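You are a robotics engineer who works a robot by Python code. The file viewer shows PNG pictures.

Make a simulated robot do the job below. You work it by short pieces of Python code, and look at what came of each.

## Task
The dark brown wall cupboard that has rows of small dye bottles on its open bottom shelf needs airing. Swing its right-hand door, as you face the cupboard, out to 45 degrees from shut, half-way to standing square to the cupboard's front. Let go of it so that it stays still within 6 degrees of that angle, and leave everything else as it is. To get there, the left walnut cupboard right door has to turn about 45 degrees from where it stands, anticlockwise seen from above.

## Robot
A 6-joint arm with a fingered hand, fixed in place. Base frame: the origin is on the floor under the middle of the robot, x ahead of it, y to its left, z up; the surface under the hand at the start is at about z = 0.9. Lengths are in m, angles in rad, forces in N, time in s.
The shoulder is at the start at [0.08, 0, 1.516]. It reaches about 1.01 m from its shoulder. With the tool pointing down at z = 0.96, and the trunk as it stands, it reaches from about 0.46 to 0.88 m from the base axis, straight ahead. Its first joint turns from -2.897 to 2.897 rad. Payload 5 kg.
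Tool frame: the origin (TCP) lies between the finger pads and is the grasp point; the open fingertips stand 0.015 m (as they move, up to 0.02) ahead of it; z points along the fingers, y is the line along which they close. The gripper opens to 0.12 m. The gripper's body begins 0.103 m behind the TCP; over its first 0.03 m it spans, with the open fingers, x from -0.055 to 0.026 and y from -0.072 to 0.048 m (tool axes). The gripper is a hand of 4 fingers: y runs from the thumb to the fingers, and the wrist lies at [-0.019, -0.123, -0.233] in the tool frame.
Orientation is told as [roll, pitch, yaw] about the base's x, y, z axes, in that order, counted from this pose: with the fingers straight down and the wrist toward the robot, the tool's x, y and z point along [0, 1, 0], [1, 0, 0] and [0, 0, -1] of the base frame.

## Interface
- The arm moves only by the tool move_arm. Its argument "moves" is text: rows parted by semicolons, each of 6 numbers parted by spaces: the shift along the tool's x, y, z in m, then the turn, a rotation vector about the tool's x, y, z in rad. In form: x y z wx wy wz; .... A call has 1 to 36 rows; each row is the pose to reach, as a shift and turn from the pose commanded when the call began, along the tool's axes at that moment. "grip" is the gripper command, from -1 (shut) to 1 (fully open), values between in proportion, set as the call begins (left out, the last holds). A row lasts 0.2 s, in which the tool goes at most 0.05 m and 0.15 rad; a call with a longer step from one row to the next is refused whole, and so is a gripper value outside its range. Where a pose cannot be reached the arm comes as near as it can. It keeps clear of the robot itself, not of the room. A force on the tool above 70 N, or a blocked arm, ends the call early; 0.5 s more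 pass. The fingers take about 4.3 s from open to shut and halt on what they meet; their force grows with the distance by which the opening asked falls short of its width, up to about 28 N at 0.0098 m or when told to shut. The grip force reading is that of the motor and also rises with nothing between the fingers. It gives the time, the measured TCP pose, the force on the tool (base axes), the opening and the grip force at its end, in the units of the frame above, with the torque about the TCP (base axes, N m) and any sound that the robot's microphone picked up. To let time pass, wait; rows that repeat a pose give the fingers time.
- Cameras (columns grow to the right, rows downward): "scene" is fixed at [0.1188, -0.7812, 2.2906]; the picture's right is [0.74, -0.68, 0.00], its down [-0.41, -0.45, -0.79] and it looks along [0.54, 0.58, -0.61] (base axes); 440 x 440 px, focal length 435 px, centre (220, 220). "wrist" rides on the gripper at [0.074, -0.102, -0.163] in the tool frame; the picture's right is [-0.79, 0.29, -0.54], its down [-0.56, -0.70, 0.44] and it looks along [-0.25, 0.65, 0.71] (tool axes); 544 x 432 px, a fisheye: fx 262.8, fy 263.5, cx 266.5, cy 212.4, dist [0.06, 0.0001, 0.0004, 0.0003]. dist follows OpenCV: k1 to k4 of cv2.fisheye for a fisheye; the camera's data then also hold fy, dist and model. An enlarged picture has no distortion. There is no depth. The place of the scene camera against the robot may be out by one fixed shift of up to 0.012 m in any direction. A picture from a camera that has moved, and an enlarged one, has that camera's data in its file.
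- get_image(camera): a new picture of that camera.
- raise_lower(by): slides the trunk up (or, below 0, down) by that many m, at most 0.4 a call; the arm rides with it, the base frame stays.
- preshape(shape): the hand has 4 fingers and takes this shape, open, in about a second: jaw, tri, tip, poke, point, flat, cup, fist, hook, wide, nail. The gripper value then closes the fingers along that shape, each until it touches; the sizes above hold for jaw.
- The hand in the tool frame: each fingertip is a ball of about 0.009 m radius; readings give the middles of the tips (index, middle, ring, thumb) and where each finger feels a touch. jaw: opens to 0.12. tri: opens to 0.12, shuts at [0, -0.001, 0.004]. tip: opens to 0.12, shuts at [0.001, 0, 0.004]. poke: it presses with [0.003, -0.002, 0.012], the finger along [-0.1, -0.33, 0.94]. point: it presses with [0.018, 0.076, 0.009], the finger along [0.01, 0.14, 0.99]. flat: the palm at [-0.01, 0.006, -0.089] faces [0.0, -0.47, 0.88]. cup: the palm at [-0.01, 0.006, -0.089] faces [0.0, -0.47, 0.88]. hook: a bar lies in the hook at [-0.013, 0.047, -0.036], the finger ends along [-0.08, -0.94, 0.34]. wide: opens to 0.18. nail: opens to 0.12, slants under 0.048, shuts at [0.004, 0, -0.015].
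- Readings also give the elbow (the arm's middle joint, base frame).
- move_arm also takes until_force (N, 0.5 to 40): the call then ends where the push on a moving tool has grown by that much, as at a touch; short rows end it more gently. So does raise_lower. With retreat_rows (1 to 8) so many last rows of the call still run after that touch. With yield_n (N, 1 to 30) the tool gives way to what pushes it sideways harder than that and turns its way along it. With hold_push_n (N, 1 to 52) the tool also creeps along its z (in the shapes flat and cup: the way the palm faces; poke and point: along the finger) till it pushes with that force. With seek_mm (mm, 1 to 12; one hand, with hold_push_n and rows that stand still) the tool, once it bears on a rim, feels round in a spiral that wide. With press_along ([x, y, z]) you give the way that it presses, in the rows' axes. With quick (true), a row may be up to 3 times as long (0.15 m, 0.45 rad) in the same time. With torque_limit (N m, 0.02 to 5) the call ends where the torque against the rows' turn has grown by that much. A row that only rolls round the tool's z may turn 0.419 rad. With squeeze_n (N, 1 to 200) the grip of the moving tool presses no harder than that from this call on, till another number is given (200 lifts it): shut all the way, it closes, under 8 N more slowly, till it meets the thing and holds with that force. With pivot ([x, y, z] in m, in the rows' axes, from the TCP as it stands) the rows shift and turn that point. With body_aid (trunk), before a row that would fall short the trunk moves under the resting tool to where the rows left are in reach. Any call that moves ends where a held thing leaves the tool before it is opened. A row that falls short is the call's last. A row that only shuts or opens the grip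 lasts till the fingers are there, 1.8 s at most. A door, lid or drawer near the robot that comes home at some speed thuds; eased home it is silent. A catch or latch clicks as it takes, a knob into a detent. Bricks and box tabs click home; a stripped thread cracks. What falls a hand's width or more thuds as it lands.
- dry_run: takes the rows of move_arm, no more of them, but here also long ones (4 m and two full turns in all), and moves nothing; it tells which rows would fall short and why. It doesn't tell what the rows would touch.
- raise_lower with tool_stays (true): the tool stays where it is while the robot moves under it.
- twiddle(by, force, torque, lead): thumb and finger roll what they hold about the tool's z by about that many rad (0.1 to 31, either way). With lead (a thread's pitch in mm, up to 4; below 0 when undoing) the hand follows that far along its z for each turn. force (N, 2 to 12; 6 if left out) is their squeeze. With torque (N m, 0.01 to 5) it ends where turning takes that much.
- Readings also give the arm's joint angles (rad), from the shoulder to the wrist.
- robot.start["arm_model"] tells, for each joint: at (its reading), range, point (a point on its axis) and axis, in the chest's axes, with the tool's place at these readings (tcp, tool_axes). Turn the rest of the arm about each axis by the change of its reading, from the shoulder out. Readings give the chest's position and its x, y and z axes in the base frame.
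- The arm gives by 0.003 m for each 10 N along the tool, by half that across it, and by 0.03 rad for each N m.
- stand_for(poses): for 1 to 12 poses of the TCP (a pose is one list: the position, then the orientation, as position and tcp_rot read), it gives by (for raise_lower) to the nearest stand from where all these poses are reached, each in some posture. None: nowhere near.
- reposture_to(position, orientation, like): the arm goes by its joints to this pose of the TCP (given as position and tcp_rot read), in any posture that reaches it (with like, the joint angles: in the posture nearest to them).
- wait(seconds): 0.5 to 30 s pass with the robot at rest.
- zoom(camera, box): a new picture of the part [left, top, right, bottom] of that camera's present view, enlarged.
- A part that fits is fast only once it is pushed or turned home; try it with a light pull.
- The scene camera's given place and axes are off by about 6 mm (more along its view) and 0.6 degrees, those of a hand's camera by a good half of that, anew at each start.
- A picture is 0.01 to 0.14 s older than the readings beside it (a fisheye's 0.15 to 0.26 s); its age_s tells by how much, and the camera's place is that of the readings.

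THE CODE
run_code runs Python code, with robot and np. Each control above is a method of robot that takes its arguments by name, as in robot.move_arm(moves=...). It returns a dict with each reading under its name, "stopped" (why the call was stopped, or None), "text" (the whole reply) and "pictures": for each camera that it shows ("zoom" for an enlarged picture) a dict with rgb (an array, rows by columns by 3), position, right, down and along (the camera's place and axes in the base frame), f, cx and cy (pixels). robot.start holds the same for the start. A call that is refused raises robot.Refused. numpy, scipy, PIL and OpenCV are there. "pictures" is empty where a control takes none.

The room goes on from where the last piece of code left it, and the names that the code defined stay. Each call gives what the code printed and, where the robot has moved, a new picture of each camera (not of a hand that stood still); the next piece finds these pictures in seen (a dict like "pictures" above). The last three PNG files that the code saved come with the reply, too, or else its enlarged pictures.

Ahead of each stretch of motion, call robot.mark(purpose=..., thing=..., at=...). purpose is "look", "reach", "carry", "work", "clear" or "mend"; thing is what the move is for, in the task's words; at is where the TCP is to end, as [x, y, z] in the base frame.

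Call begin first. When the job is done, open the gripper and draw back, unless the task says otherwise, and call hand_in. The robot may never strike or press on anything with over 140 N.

Request:
begin()

```text
The code runs in /workdir/runs/start0.
t: 0.0
position: [0.7283, -0.1871, 1.3739]
tcp_rot: [0.002, 0.001, 0.001]
ft_force: [-0.2, 0.6, -0.3]
moment: [0.03, -0.02, -0.01]
finger_gap: 0.1197
gripper_force: 0.0
shape: jaw
fingertips: [[0.0078, 0.0679, 0.0046], [-0.0137, 0.0683, 0.005], [-0.0362, 0.069, 0.0001], [-0.0004, -0.0693, 0.0017]]
joint angles: [0.375, 1.002, 0.0, 1.625, 0.246, -2.002, -0.201]
elbow: [0.4168, -0.1331, 1.3313]
trunk travel left (down, up): [-0.796, 0.044]
chest position: [0.0007, 0.0006, 1.516]
chest axes: [[1.0, 0.0, -0.0001], [0.0, 1.0, 0.0001], [0.0001, -0.0001, 1.0]]
at 0 s; pictures: scene, wrist
```

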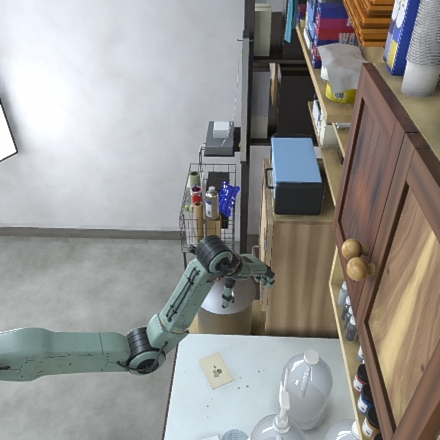

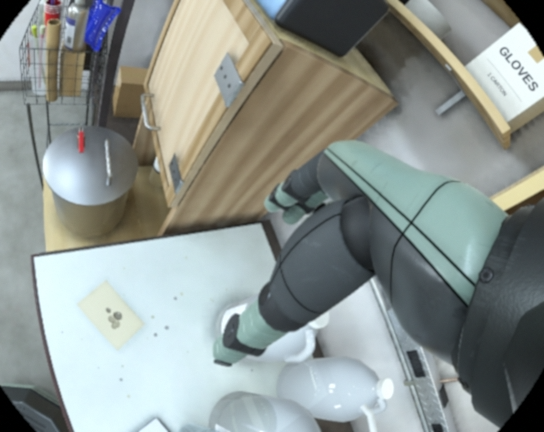

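```python
import json
print({k:v for k,v in robot.start.items() if k not in('pictures','text')})
for k,p in robot.start['pictures'].items():
    print(k,{a:b for a,b in p.items() if a!='rgb'})
from PIL import Image
z1=robot.zoom(camera='scene',box=[0,0,440,440])
z2=robot.zoom(camera='scene',box=[315,220,395,300])
z3=robot.zoom(camera='scene',box=[240,240,440,440])
for z in (z1,z2,z3):
    p=z['pictures']['zoom']; print(p['rgb'].shape,{a:b for a,b in p.items() if a!='rgb'})
```

```text
{'stopped': None, 't': 0.0, 'position': [0.7283, -0.1871, 1.3739], 'tcp_rot': [0.002, 0.001, 0.001], 'ft_force': [-0.2, 0.6, -0.3], 'moment': [0.03, -0.02, -0.01], 'finger_gap': 0.1197, 'gripper_force': 0.0, 'shape': 'jaw', 'fingertips': [[0.0078, 0.0679, 0.0046], [-0.0137, 0.0683, 0.005], [-0.0362, 0.069, 0.0001], [-0.0004, -0.0693, 0.0017]], 'joint angles': [0.375, 1.002, 0.0, 1.625, 0.246, -2.002, -0.201], 'elbow': [0.4168, -0.1331, 1.3313], 'trunk travel left (down, up)': [-0.796, 0.044], 'chest position': [0.0007, 0.0006, 1.516], 'chest axes': [[1.0, 0.0, -0.0001], [0.0, 1.0, 0.0001], [0.0001, -0.0001, 1.0]], 'arm_model': {'at': [0.37542, 1.00147, 0.0, 1.62455, 0.24539, -2.00259, -0.20054], 'range': [[-2.86234, 2.86234], [-1.15192, 2.16421], [0.0, 0.0], [0.03491, 2.56563], [-2.86234, 2.86234], [-2.00713, 2.00713], [-3.00197, 3.00197]], 'point': [[0.0798, 0.0001, 0.1051], [0.0798, 0.0001, 0.0001], [0.1755, -0.0376, -0.0657], [0.4183, -0.1332, -0.1867], [0.4995, -0.1652, -0.1112], [0.6055, -0.207, 0.0899], [0.6476, -0.207, 0.034]], 'axis': [[0.0001, -0.0001, -1.0], [-0.3666, -0.9304, 0.0], [0.0, 0.0, 0.0], [-0.3666, -0.9304, 0.0], [0.4587, -0.1807, 0.87], [-0.159, -0.98, -0.1197], [0.602, -0.0001, -0.7985]], 'slides': [False, False, False, False, False, False, False], 'tcp': [0.7285, -0.1876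, -0.1431], 'tool_axes': [[0.0, 1.0, -0.0002], [1.0, 0.0, 0.0003], [0.0003, -0.0002, -1.0]]}}
scene {'position': array([ 0.1188, -0.7812,  2.2906]), 'right': array([ 0.7366, -0.6763,  0.    ]), 'down': array([-0.4127, -0.4495, -0.7922]), 'along': array([ 0.5358,  0.5836, -0.6103]), 'f': 435.2, 'cx': 220.0, 'cy': 220.0, 'age_s': 0.076}
wrist {'position': array([ 0.6274, -0.1125,  1.5356]), 'right': array([ 0.2886, -0.7898,  0.5413]), 'down': array([-0.7003, -0.5596, -0.4432]), 'along': array([ 0.653 , -0.2512, -0.7145]), 'f': 262.8, 'cx': 266.5, 'cy': 212.4, 'fy': 263.5, 'dist': array([0.06  , 0.0001, 0.0004, 0.0003]), 'model': 'fisheye', 'age_s': 0.192}
(440, 440, 3) {'position': array([ 0.1188, -0.7812,  2.2906]), 'right': array([ 0.7366, -0.6763,  0.    ]), 'down': array([-0.4127, -0.4495, -0.7922]), 'along': array([ 0.5358,  0.5836, -0.6103]), 'f': 435.2, 'cx': 220.0, 'cy': 220.0, 'age_s': 0.076}
(440, 440, 3) {'position': array([ 0.1188, -0.7812,  2.2906]), 'right': array([ 0.7366, -0.6763,  0.    ]), 'down': array([-0.4127, -0.4495, -0.7922]), 'along': array([ 0.5358,  0.5836, -0.6103]), 'f': 2393.5, 'cx': -522.5, 'cy': 0.0, 'age_s': 0.076}
(440, 440, 3) {'position': array([ 0.1188, -0.7812,  2.2906]), 'right': array([ 0.7366, -0.6763,  0.    ]), 'down': array([-0.4127, -0.4495, -0.7922]), 'along': array([ 0.5358,  0.5836, -0.6103]), 'f': 957.4, 'cx': -44.0, 'cy': -44.0, 'age_s': 0.076}
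at 0 s; pictures: 002_zoom.png, 003_zoom.png, 004_zoom.png
```

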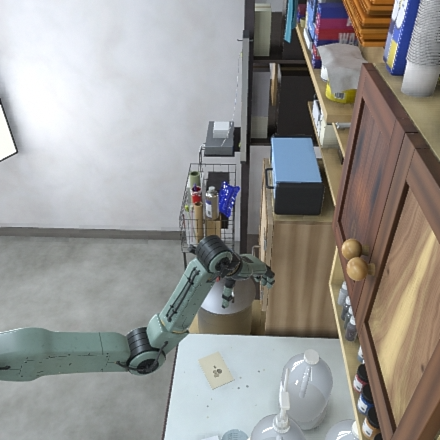

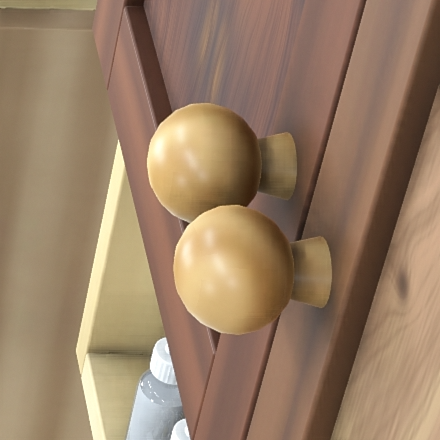

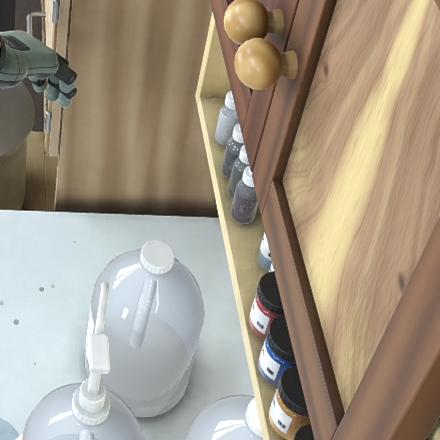

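```python
def mosaic(n=4,cam='scene'):
    s=440//n
    rows=[]
    for j in range(n):
        rows.append(np.hstack([robot.zoom(camera=cam,box=[i*s,j*s,(i+1)*s,(j+1)*s])['pictures']['zoom']['rgb'] for i in range(n)]))
    return np.vstack(rows)
M0=mosaic(4)
Image.fromarray(M0).save('m0.png')
Image.fromarray(M0[880:,880:]).resize((1320,1320),Image.LANCZOS).save('m0b.png')
z=robot.zoom(camera='scene',box=[205,240,285,320])['pictures']['zoom']
Image.fromarray(z['rgb']).resize((880,880),Image.LANCZOS).save('h0.png')
```

```text
at 0 s; pictures: m0.png, m0b.png, h0.png
```

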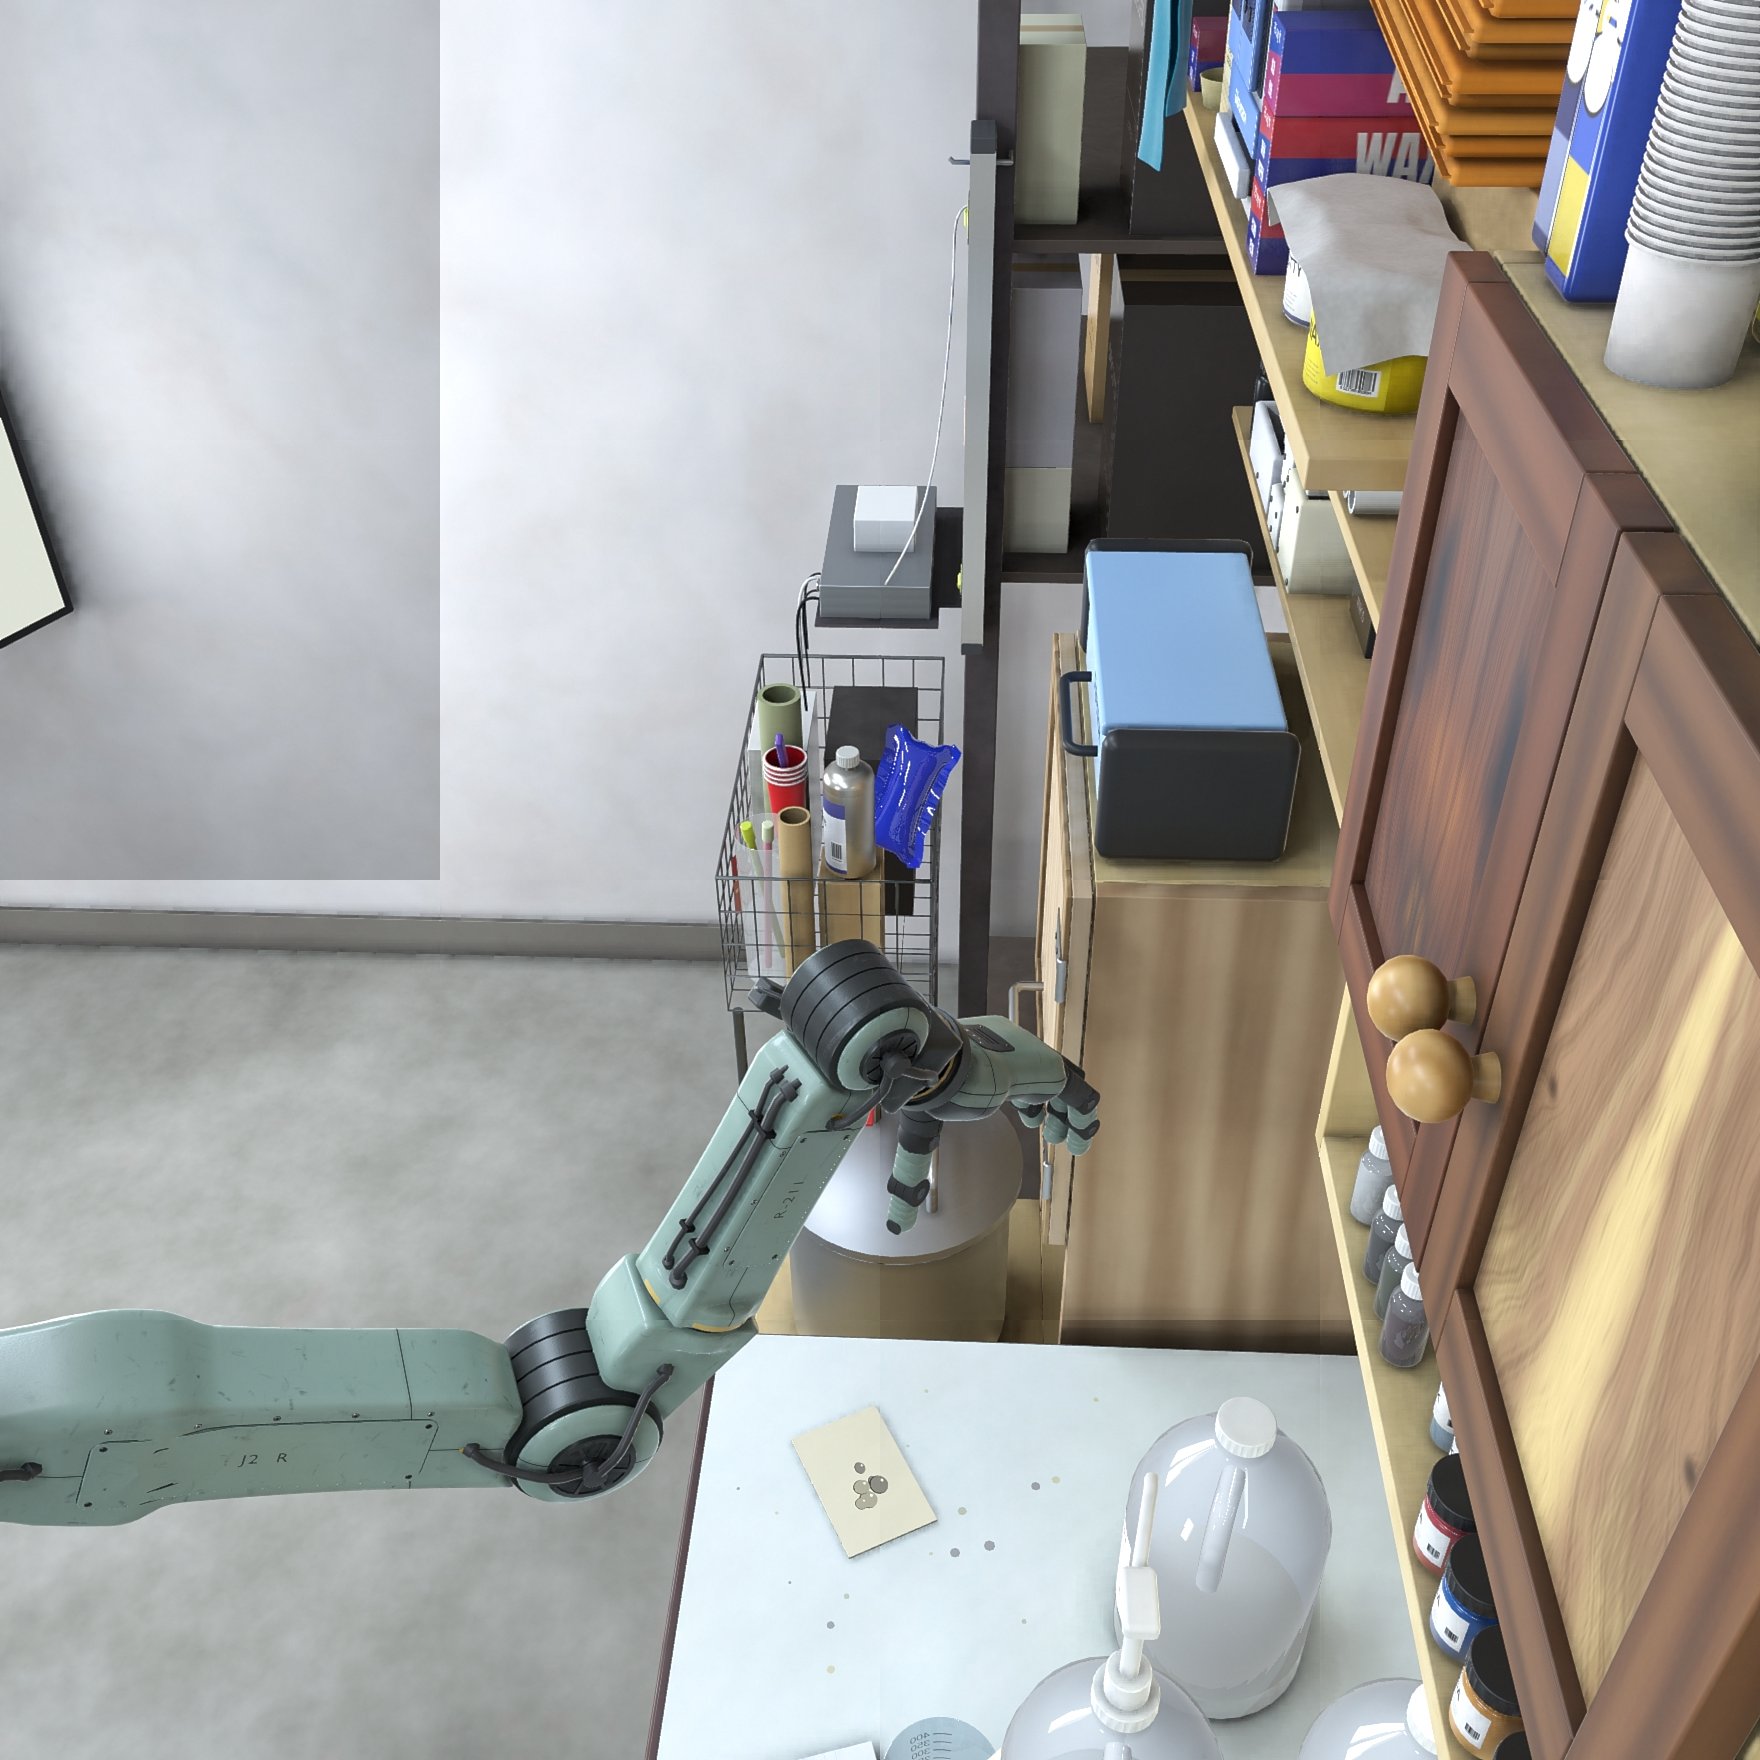

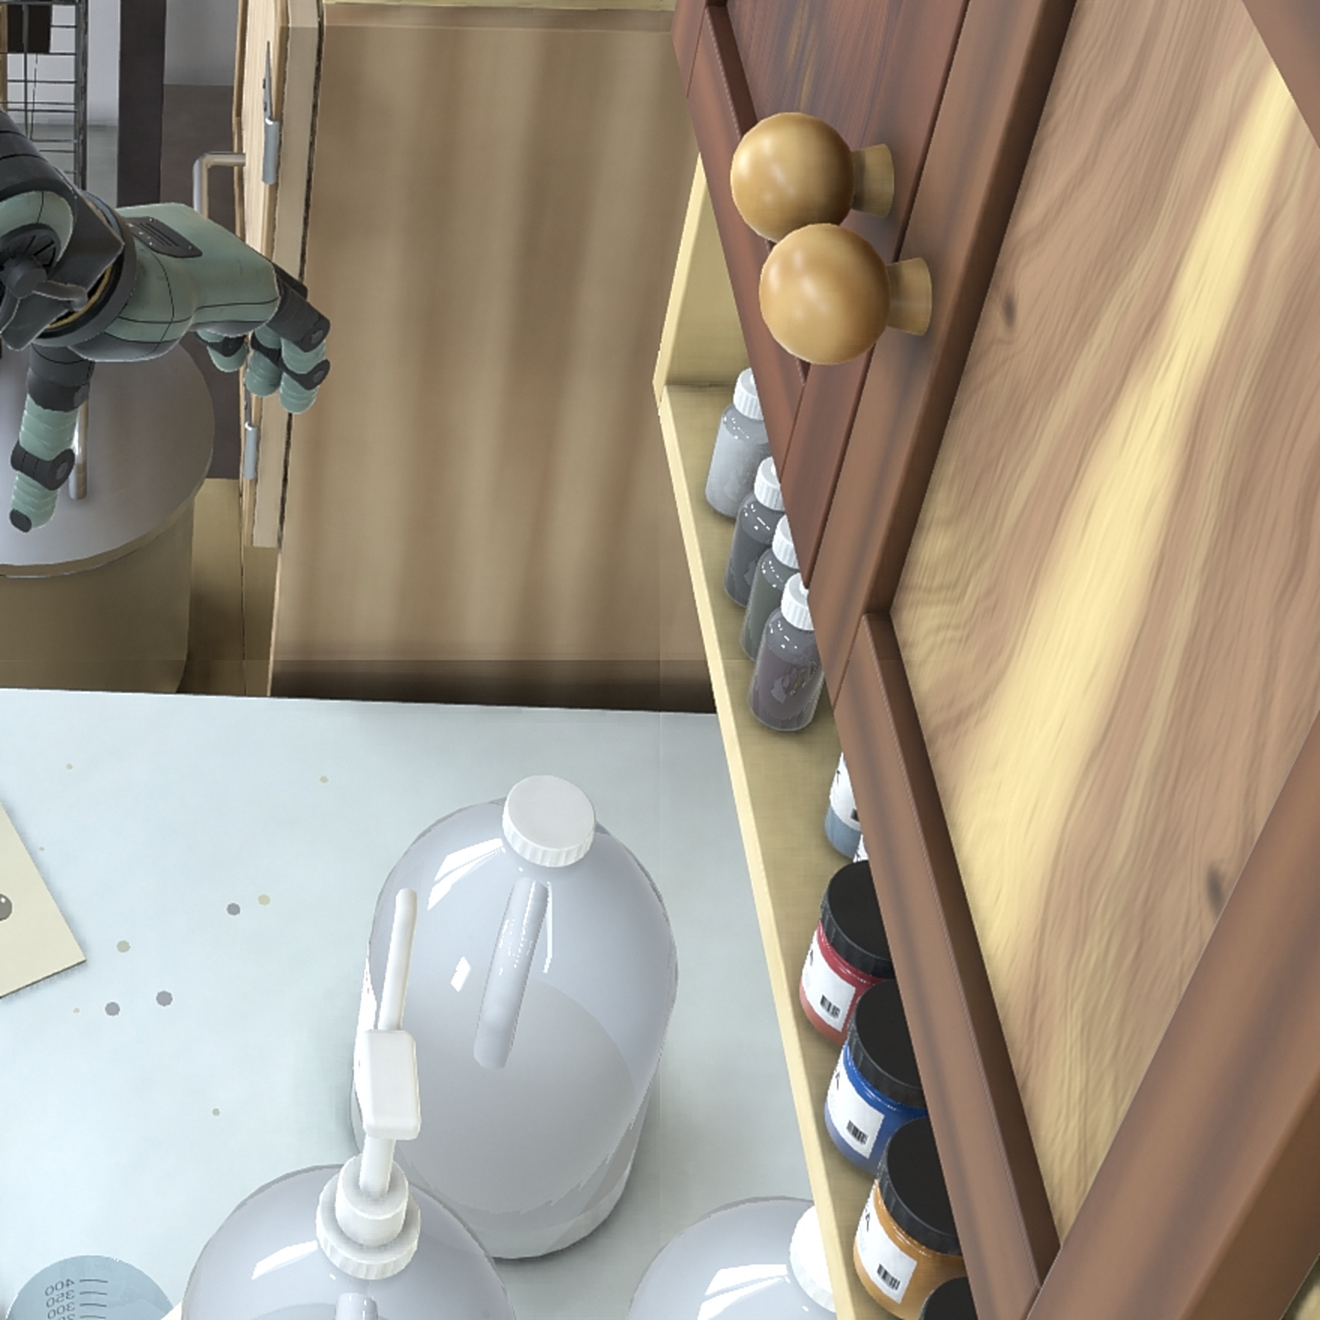

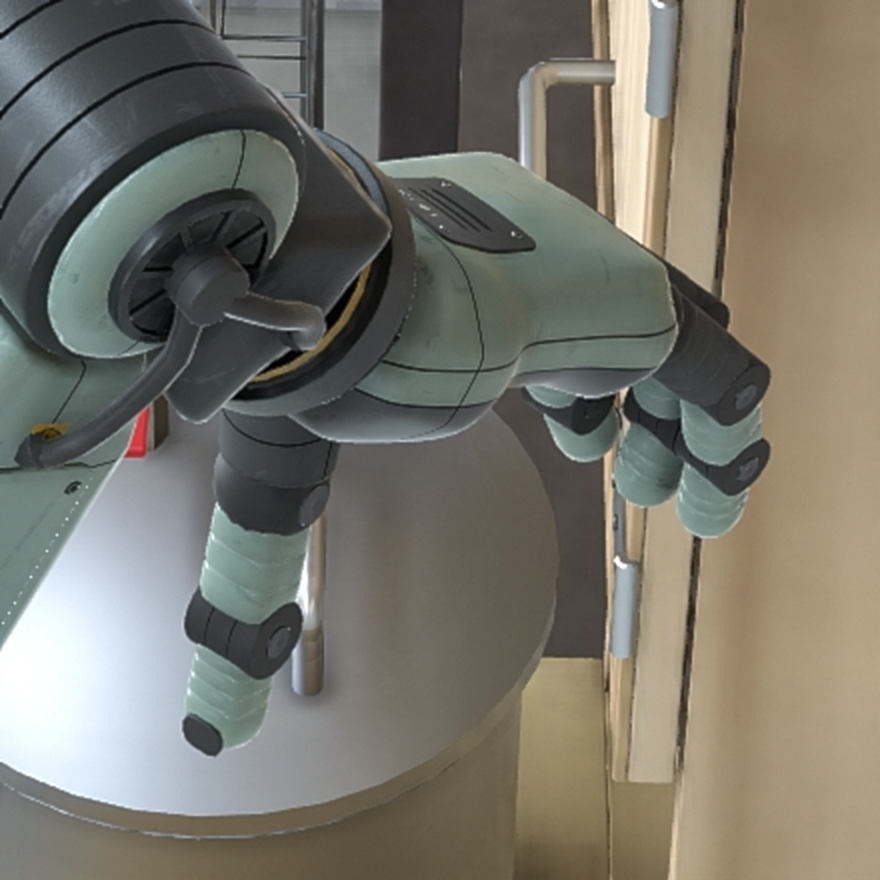

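```python
from scipy.spatial.transform import Rotation as Rot
import cv2
R0=np.array([[0,1,0],[1,0,0],[0,0,-1.]]).T
def Rof(rpy): return Rot.from_euler('xyz',rpy).as_matrix()@R0
def rpyof(R): return Rot.from_matrix(R@R0.T).as_euler('xyz')
SC=robot.start['pictures']['scene']; W0=robot.start['pictures']['wrist']
def proj(c,P):
    d=np.asarray(P,float)-c['position']; x,y,z=d@c['right'],d@c['down'],d@c['along']
    if c.get('model')=='fisheye':
        r=np.hypot(x,y); th=np.arctan2(r,z); k=c['dist']; td=th*(1+k[0]*th**2+k[1]*th**4+k[2]*th**6+k[3]*th**8)
        return np.array([c['cx']+c['f']*td*x/r,c['cy']+c['fy']*td*y/r]).T
    return np.array([c['cx']+c['f']*x/z,c['cy']+c['f']*y/z]).T
def ray(c,u,v):
    if c.get('model')=='fisheye':
        a,b=(u-c['cx'])/c['f'],(v-c['cy'])/c['fy']; td=np.hypot(a,b); th=td; k=c['dist']
        for _ in range(50): th=td/(1+k[0]*th**2+k[1]*th**4+k[2]*th**6+k[3]*th**8)
        d=np.sin(th)*(a*c['right']+b*c['down'])/td+np.cos(th)*c['along']
    else:
        d=(u-c['cx'])/c['f']*c['right']+(v-c['cy'])/c['f']*c['down']+c['along']
    return d/np.linalg.norm(d)
st=robot.start
P=np.array(st['position']);R=Rof(st['tcp_rot'])
obs=np.array([[585,430],[648,474],[711,505],[228,715]])/11+[205,240]
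for t,o in zip(st['fingertips'],obs): print(proj(SC,P+R@t),o, proj(W0,P+R@t))
Image.fromarray(W0['rgb']).resize((1632,1296),Image.LANCZOS).save('w0.png')
zw=robot.zoom(camera='wrist',box=[424,120,544,240])['pictures']['zoom']
print({a:b for a,b in zw.items() if a!='rgb'},zw['rgb'].shape)
Image.fromarray(zw['rgb']).save('w0z.png')
```

```text
[251.31199842 281.27929351] [258.18181818 279.09090909] [278.63752327 204.75707154]
[256.72116246 285.25026134] [263.90909091 283.09090909] [295.85069737 217.40055274]
[262.67489283 288.1523009 ] [269.63636364 285.90909091] [316.39159657 227.48852538]
[218.70338243 306.47812593] [225.72727273 305.        ] [235.68684384 354.8953591 ]
{'position': array([ 0.6274, -0.1125,  1.5356]), 'right': array([ 0.2886, -0.7898,  0.5413]), 'down': array([-0.7003, -0.5596, -0.4432]), 'along': array([ 0.653 , -0.2512, -0.7145]), 'f': 565.6, 'cx': -377.8, 'cy': 381.4, 'age_s': 0.192} (544, 544, 3)
at 0 s; pictures: w0.png, w0z.png
```

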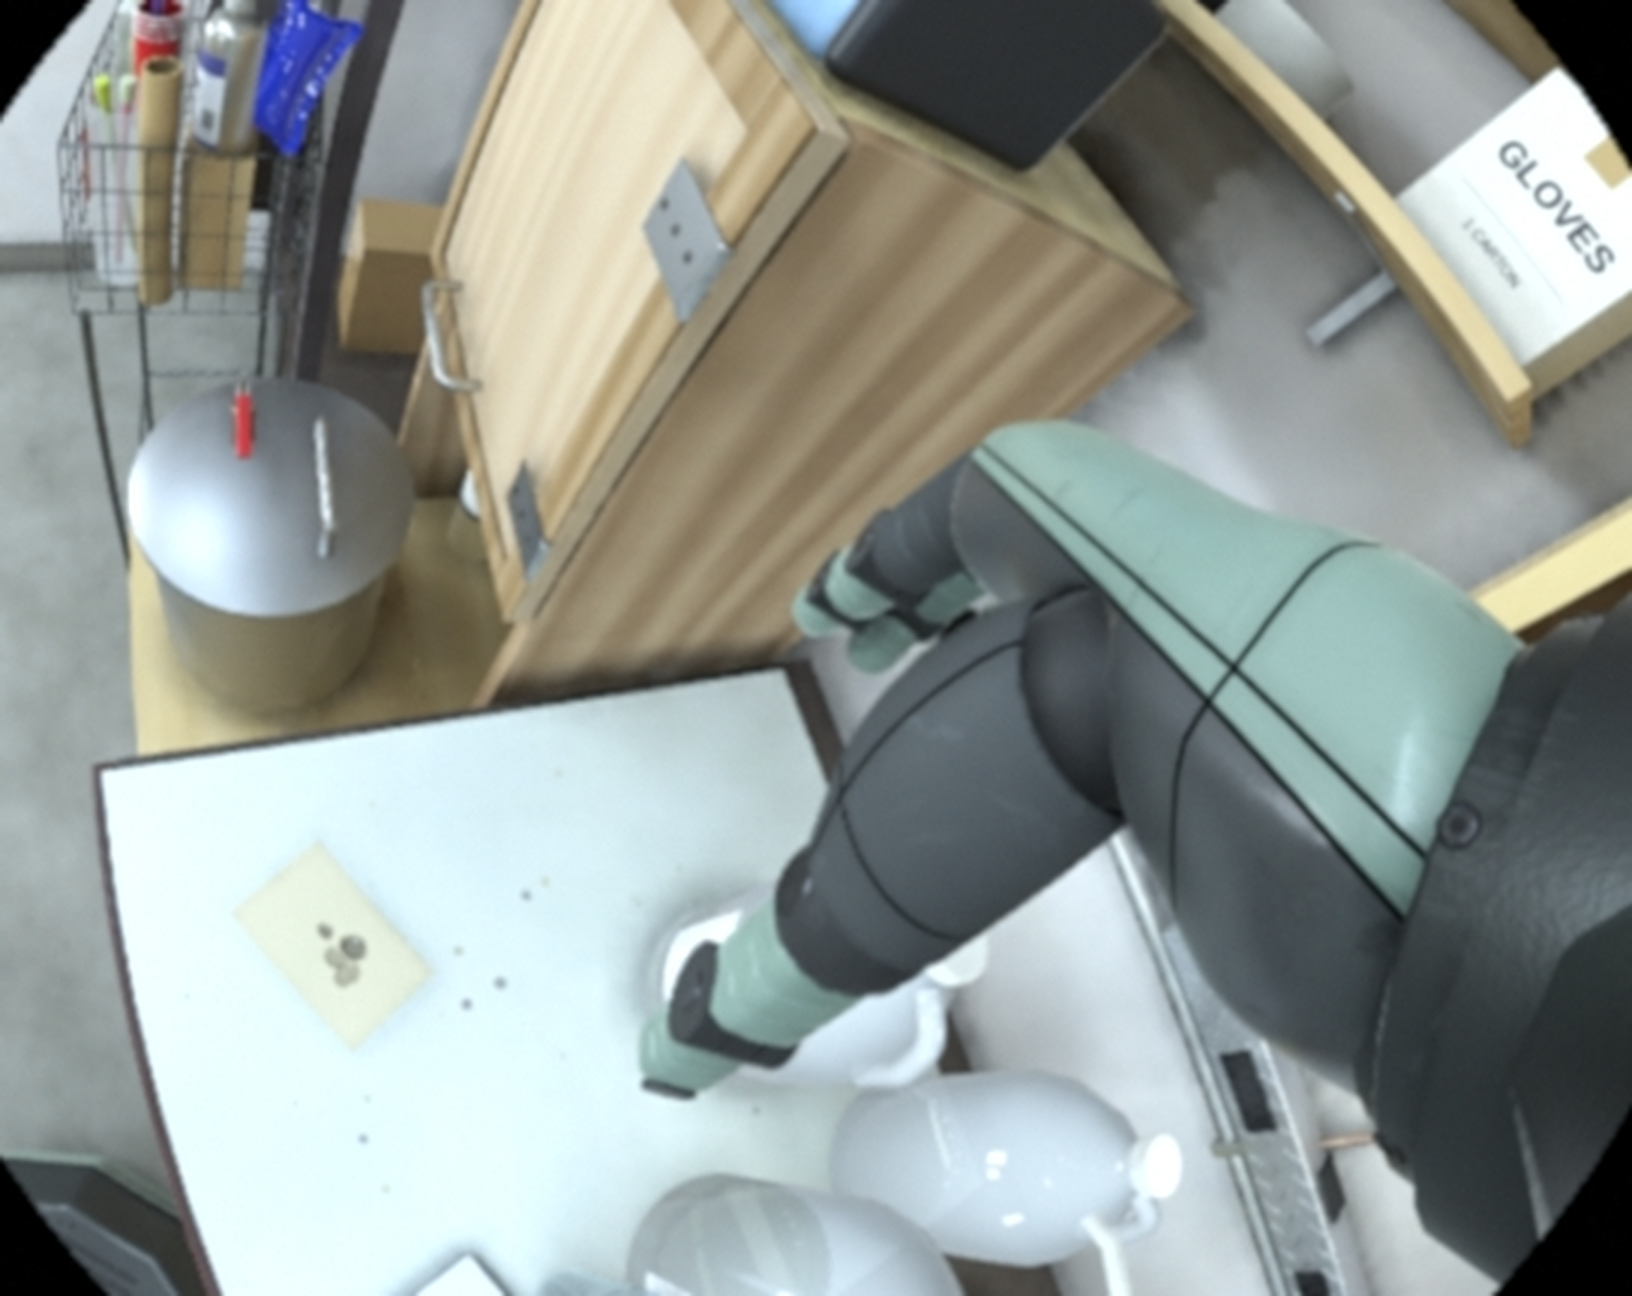

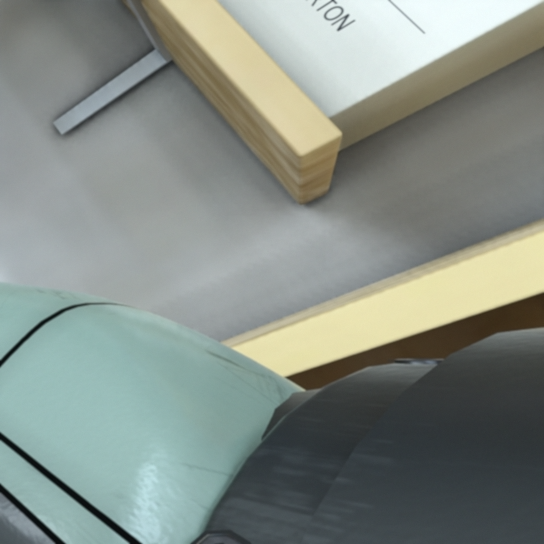

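```python
def sm(u,v,c=None): return ray(c or SC,u/4,v/4)
def az(d): return np.degrees(np.arctan2(d[1],d[0]))
for uv in [(285,378),(544,292),(232,347),(544,230)]: print('w',az(ray(zw,*uv)),ray(zw,*uv))
for uv in [(1316,1135),(1345,990),(1324,1135),(1350,1005),(1451,252),(1330,910),(1620,531),(1419,1270)]: print('s',az(sm(*uv)))
# horizontal edge directions
def hdir(a,b,c=None):
    n=np.cross(sm(*a,c),sm(*b,c)); d=np.cross(n,[0,0,1]); d/=np.linalg.norm(d); return az(d if d[0]>0 else -d)
print(hdir((1451,252),(1620,531)),hdir((1316,1135),(1449,1760)),hdir((755,1333),(1355,1355)),hdir((714,1380),(658,1760)),hdir((1621,531),(1672,532)))
def tri(rs):
    A=np.zeros((3,3));b=np.zeros(3)
    for o,d in rs:
        M=np.eye(3)-np.outer(d,d);A+=M;b+=M@o
    X=np.linalg.solve(A,b)
    return X,[np.linalg.norm(np.cross(X-o,d)) for o,d in rs]
def flat(d): d=d*[1,1,0]; return d/np.linalg.norm(d)
print(tri([(SC['position']*[1,1,0],flat(sm(1316,1135))),(zw['position']*[1,1,0],flat(ray(zw,400,284)))]))
pairs=[((877,1406),(319,840)),((791,1440),(233,912)),((850,1556),(354,1050)),((937,1520),(435,972)),((1035,1486),(526,895)),((989,1545),(500,983)),((955,1552),(466,1004)),((830,1625),(363,1139)),((1246,1418),(960,955)),((717,878),(60,147)),((795,816),(161,66)),((747,826),(102,82))]
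for a,b in pairs: print(tri([(SC['position'],sm(*a)),(W0['position'],ray(W0,b[0]/3,b[1]/3))]))
a=robot.zoom(camera='scene',box=[350,50,440,160])['pictures']['zoom']
b=robot.zoom(camera='scene',box=[360,360,440,440])['pictures']['zoom']
```

```text
w -49.690907439658254 [ 0.64609156 -0.76159997 -0.05031083]
w -49.5989707531711 [ 0.64313899 -0.75565826  0.12390655]
w -46.70944371281686 [ 0.68398642 -0.72606849 -0.07061948]
w -46.650703539194794 [ 0.67885501 -0.71914277  0.1482887 ]
s 27.83248573381761
s 27.93049183349537
s 27.50076454601453
s 27.60905771867244
s 29.493106080373256
s 29.147592609073367
s 22.51680956664568
s 22.1631682709437
43.823963715635585 44.934171910817014 -45.121238836975444 44.70090042612708 -45.08009062008483
(array([ 0.87937266, -0.37964426,  0.        ]), [np.float64(5.551115123125783e-17), np.float64(5.551115123125783e-17)])
(array([ 0.76355366, -0.05384868,  0.92750281]), [np.float64(0.014452375874533798), np.float64(0.01445237587453362)])
(array([ 0.6818737 , -0.03209979,  0.93668284]), [np.float64(0.011808760298200022), np.float64(0.011808760298199907)])
(array([ 0.64641858, -0.14995044,  0.92946188]), [np.float64(0.012774182890814063), np.float64(0.012774182890814124)])
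(array([ 0.7258637 , -0.17408064,  0.92225494]), [np.float64(0.01349720733387147), np.float64(0.013497207333871483)])
(array([ 0.81659139, -0.20749048,  0.9129461 ]), [np.float64(0.013387052802931386), np.float64(0.013387052802931391)])
(array([ 0.74354028, -0.22080288,  0.9182131 ]), [np.float64(0.013490260733484728), np.float64(0.013490260733484865)])
(array([ 0.71684204, -0.20544246,  0.91979873]), [np.float64(0.013731971551672313), np.float64(0.013731971551672243)])
(array([ 0.59454677, -0.18334744,  0.92657448]), [np.float64(0.012636092590440396), np.float64(0.012636092590440212)])
(array([ 0.81847342, -0.39802233,  1.20376431]), [np.float64(0.013449289501007568), np.float64(0.01344928950100772)])
(array([1.02271122, 0.49295648, 1.08835828]), [np.float64(0.015031052022680628), np.float64(0.015031052022680697)])
(array([1.16912123, 0.53462664, 1.09122456]), [np.float64(0.015505255426918763), np.float64(0.01550525542691846)])
(array([1.11349896, 0.55539708, 1.08784574]), [np.float64(0.015609275749214963), np.float64(0.01560927574921505)])
at 0 s; pictures: 023_zoom.png, 024_zoom.png
```

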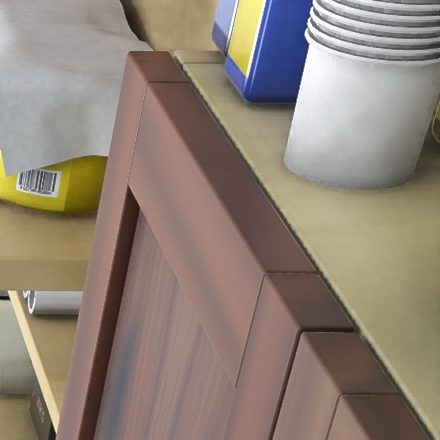

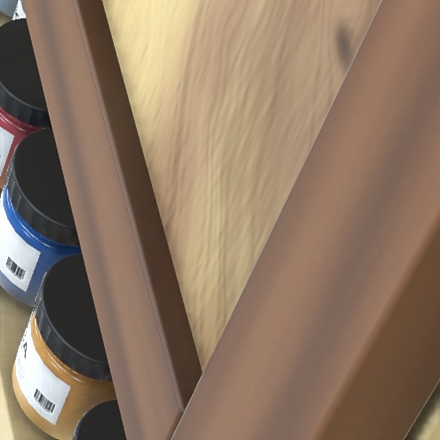

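```python
zA=robot.zoom(camera='wrist',box=[250,170,340,260])['pictures']['zoom']
zB=robot.zoom(camera='wrist',box=[190,295,280,385])['pictures']['zoom']
zC=robot.zoom(camera='wrist',box=[70,270,190,390])['pictures']['zoom']
for z,nm in((zA,'a'),(zB,'b'),(zC,'c')):
    im=z['rgb'].copy()
    for t in st['fingertips']:
        X=P+R@t; uv=proj(z,X); r=z['f']*0.009/((X-z['position'])@z['along'])
        cv2.circle(im,tuple(int(round(v)) for v in uv),int(r),(255,0,0),1)
    Image.fromarray(im).resize((1088,1088),Image.LANCZOS).save(nm+'.png'); print(im.shape)
```

```text
(544, 544, 3)
(544, 544, 3)
(544, 544, 3)
at 0 s; pictures: a.png, b.png, c.png
```

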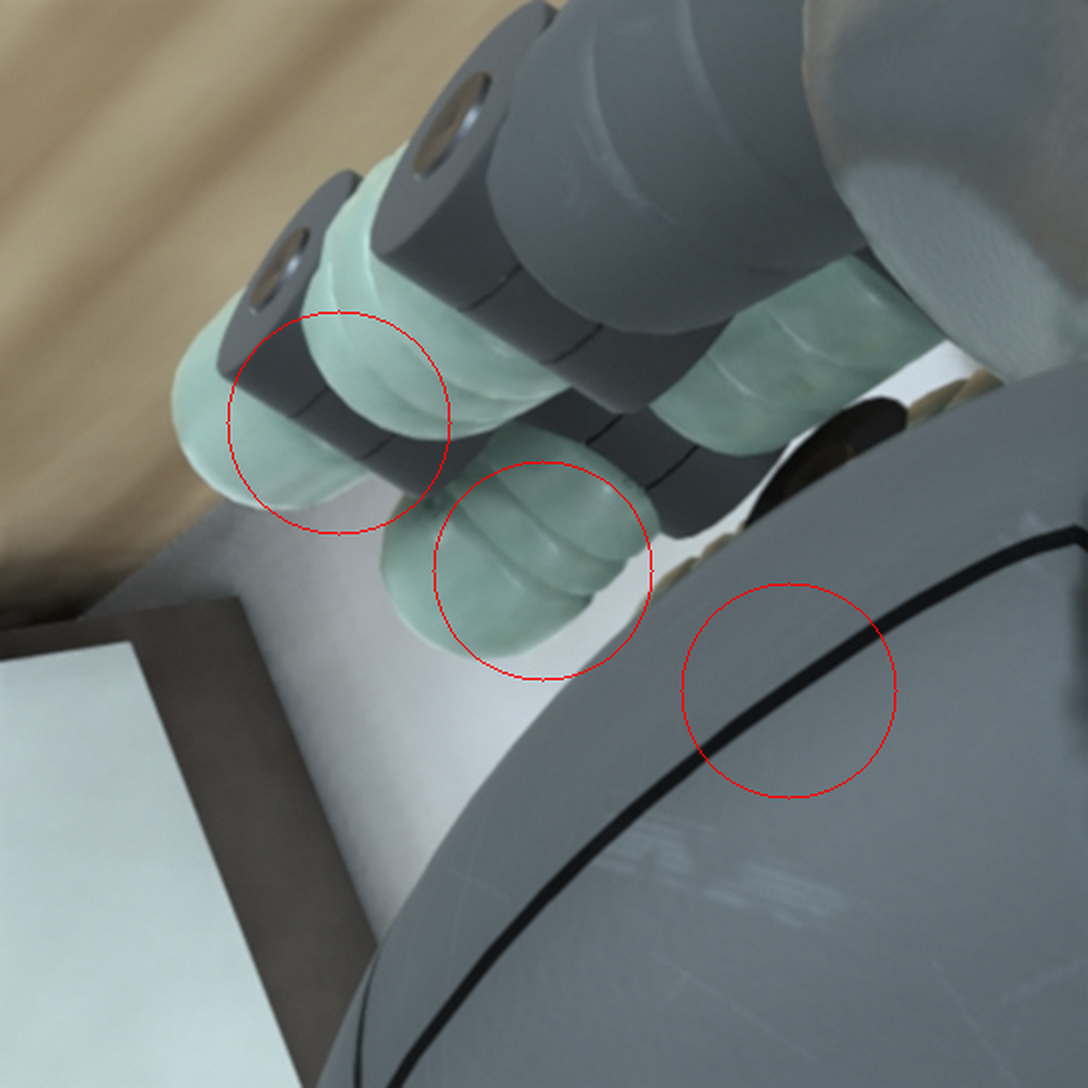

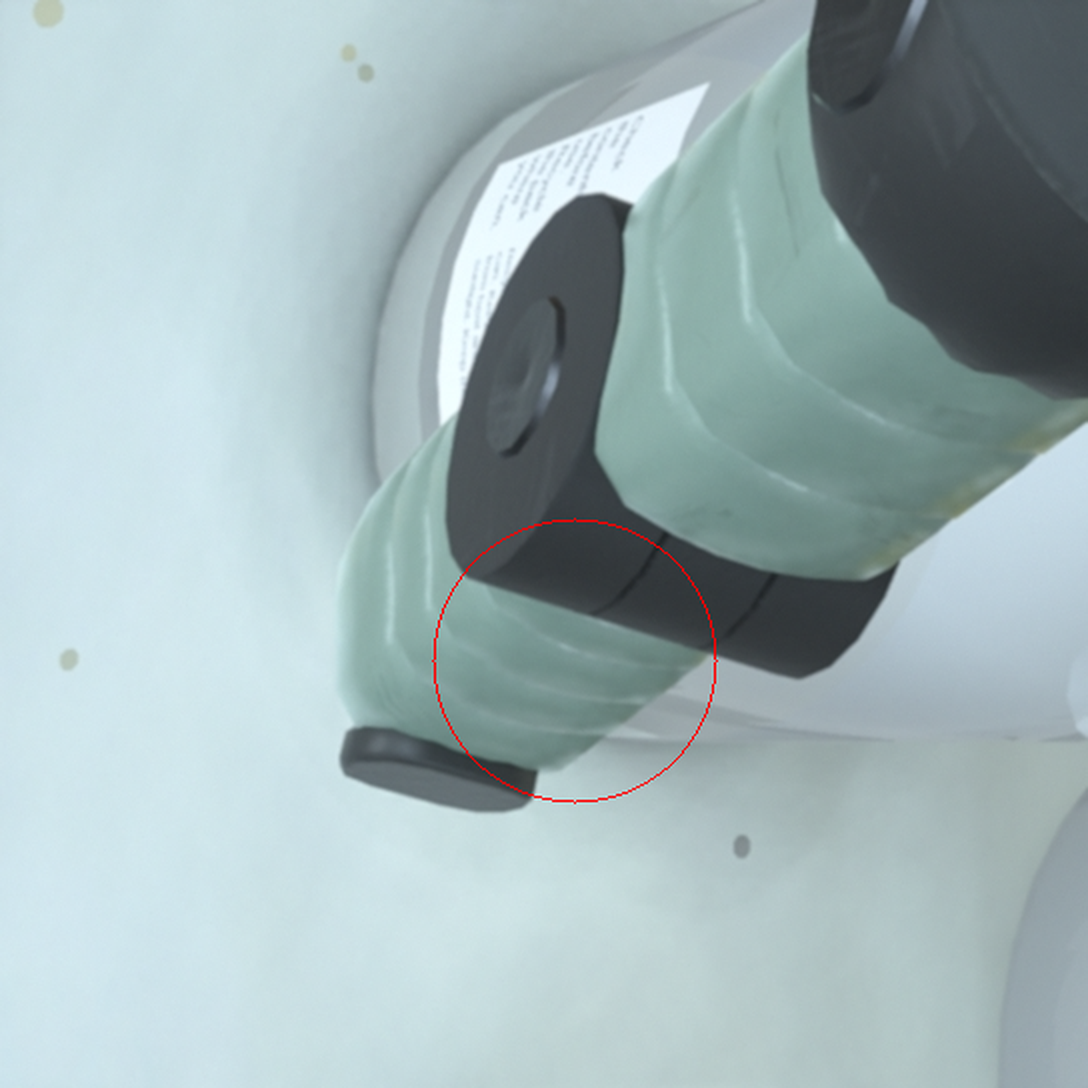

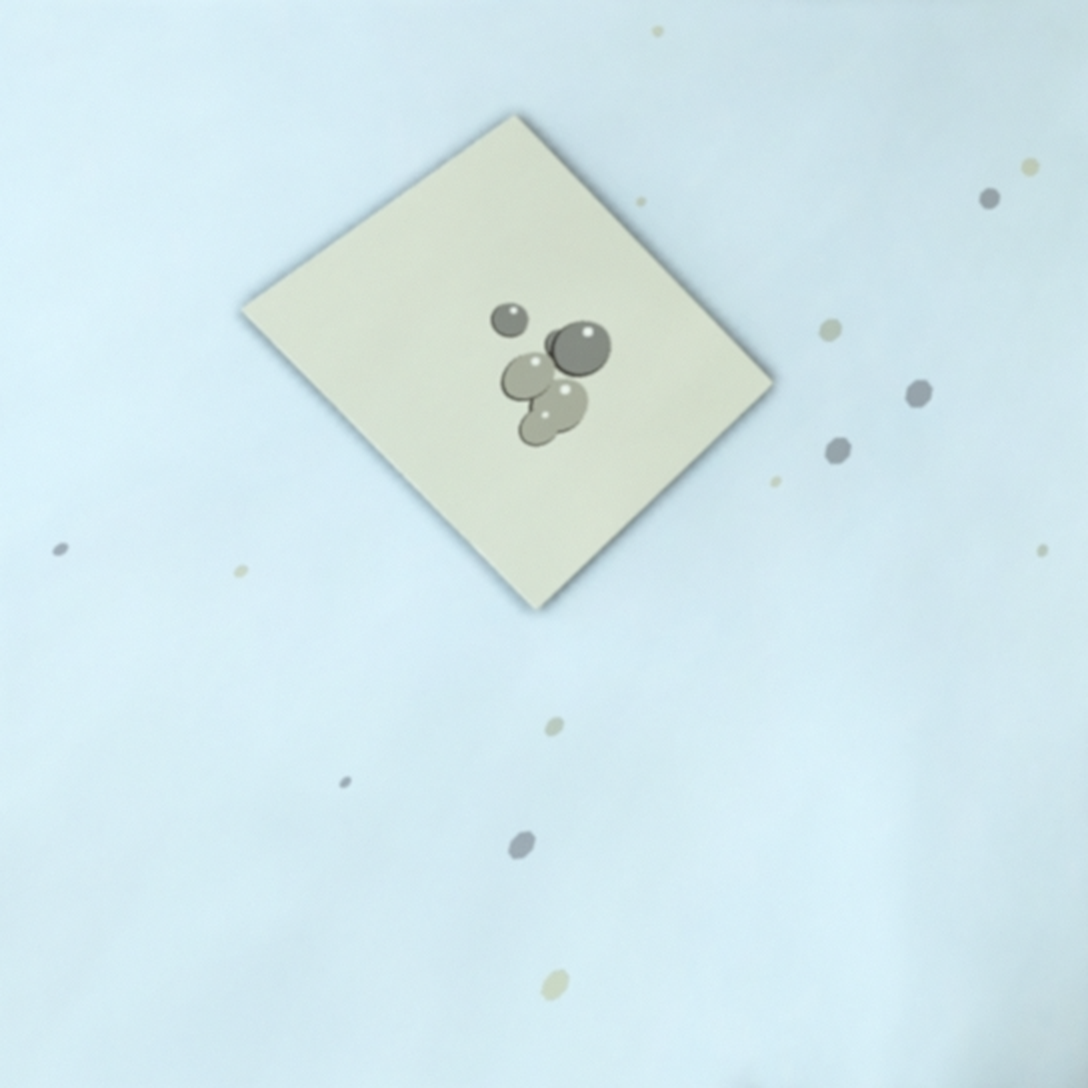

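```python
from scipy.optimize import least_squares
def cor(c,p):
    # correction in the camera's own axes
    B=np.array([c['right'],c['down'],c['along']]).T
    B2=B@Rot.from_rotvec(p[3:6]).as_matrix()
    d=dict(c); d.update(position=c['position']+B@p[:3],right=B2[:,0],down=B2[:,1],along=B2[:,2]); return d
def aerr(c,uv,X):
    d=X-c['position']; d=d/np.linalg.norm(d); return np.cross(d,ray(c,*uv))
def lerr(c,uv,X,D):
    n=np.cross(X-c['position'],D); n/=np.linalg.norm(n); return n@ray(c,*uv)
EZ=np.array([0,0,1.])
def axes(a): return np.array([np.cos(a),np.sin(a),0]),np.array([-np.sin(a),np.cos(a),0])
tips0=[P+R@t for t in st['fingertips']]
q=lambda uv,k:(uv[0]/k,uv[1]/k)
tab=[((877,1406),(515,114)),((791,1440),(240,311)),((850,1556),(537,610)),((937,1520),(774,382)),((1035,1486),(990,199)),((989,1545),(919,394)),((955,1552),(838,451)),((830,1625),(522,845)),((830,1669),(556,985))]
free=pairs[8:]
def res0(x):
    ps,pw=x[:6],x[6:12]; a,zt,uL,nC,zS=x[12:17]
    U,N=axes(a); s=cor(SC,ps); r=[]
    r+=list(ps[:3]/0.007)+list(ps[3:]/0.008)+list(pw[:3]/0.003)+list(pw[3:]/0.005)
    for X,o in zip(tips0,obs): r+=list(aerr(s,o,X)/0.001)
    r+=list(aerr(cor(zA,pw),q((284,399),2),tips0[0])/0.002)+list(aerr(cor(zA,pw),q((490,550),2),tips0[1])/0.002)+list(aerr(cor(zB,pw),q((482,640),2),tips0[3])/0.004)
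    c=cor(zC,pw)
    for m,w in tab:
        d=ray(s,*q(m,4)); X=s['position']+d*(zt-s['position'][2])/d[2]
        r+=list(aerr(c,q(w,2),X)/0.002)
    c=cor(W0,pw)
    for m,w in free: r.append(lerr(c,q(w,3),s['position'],ray(s,*q(m,4)))/0.006)
    E=uL*U+nC*N
    for uv in [(1316,1135),(1345,990)]: r.append(lerr(s,q(uv,4),E,EZ)/0.001)
    for uv in [(232,347),(544,230)]: r.append(lerr(cor(zw,pw),uv,E,EZ)/0.002)
    for A,B,D in [((1316,1135),(1449,1760),U),((755,1333),(1355,1355),N),((714,1380),(658,1760),U),((1451,252),(1330,910),EZ),((1620,531),(1419,1270),EZ)]:
        r.append(lerr(s,q(B,4),s['position']+ray(s,*q(A,4)),D)/0.001)
    return r
x0=np.r_[np.zeros(12),np.pi/4,0.9,0.35,-0.87,1.5]
f0=least_squares(res0,x0); print(np.round(f0.x,4),f0.cost,np.degrees(f0.x[12])); print(np.round(f0.fun,1))
x=f0.x; s=cor(SC,x[:6]); U,N=axes(x[12]); uL=x[14]
def onp(c,uv,n,v):
    d=ray(c,*uv); return c['position']+d*(v-c['position']@n)/(d@n)
def unz(X): return np.round([X@U,X@N,X[2]],4)
TL=onp(s,q((1451,252),4),U,uL-0.002); print('TL',unz(TL)); nD=TL@N
for nm,uv in dict(BL=(1330,910),TC=(1620,531),BC=(1419,1270),kb=(1490,1076),kb2=(1466,1000),panelBR=(1566,1760),panelBL=(1457,1290),redge=(1760,1722)).items(): print(nm,unz(onp(s,q(uv,4),N,nD)))
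kb=onp(s,q((1490,1076),4),N,nD)
K=onp(s,q((1429.5,1076),4),U,kb@U); print('K',K,unz(K),'dia',np.linalg.norm(np.cross(ray(s,*q((1386.5,1076),4)),ray(s,*q((1473,1076),4))))*np.linalg.norm(K-s['position']))
```

```text
[-2.900e-03  3.600e-03  5.400e-03 -2.500e-03 -1.270e-02  4.400e-03
  5.200e-03  1.400e-03  4.000e-04 -7.000e-04 -2.800e-03  9.000e-04
  7.891e-01  9.277e-01  3.479e-01 -8.720e-01  1.500e+00] 17.347395664315957 45.21292076874254
[-0.4  0.5  0.8 -0.3 -1.6  0.5  1.7  0.5  0.1 -0.1 -0.6  0.2  0.1  0.1
  0.1 -0.2 -0.1 -0.3  0.2  0.1  0.2 -1.   0.8 -0.1 -0.2 -0.6  0.1 -0.3
 -0.4 -0.1  1.4  0.6  0.   0.5  0.9  0.2 -0.4  0.3  0.  -1.2  1.4 -0.1
 -0.5 -0.4 -0.  -0.   0.2 -0.   0.1 -0.   0.   0.3  0.1  0.   0.5 -1.3
  0.1  0.1 -1.4  0.2 -2.5  0.1  0.1 -0.1  0.1 -0.1  0.2 -0.2  1.4 -1.8
 -0.5  1.2  0.2]
TL [ 0.3459 -0.8518  2.0217]
BL [ 0.3409 -0.8518  1.6408]
TC [ 0.0751 -0.8518  2.0169]
BC [ 0.0746 -0.8518  1.6384]
kb [ 0.0567 -0.8518  1.7816]
kb2 [ 0.1023 -0.8518  1.7826]
panelBR [-0.164  -0.8518  1.6629]
panelBL [ 0.0291 -0.8518  1.6801]
redge [-0.2271 -0.8518  1.8168]
K [ 0.62717643 -0.54269646  1.78077842] [ 0.0567 -0.8274  1.7808] dia 0.03386377206276456
at 0 s; pictures: none, as the robot has not moved
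```

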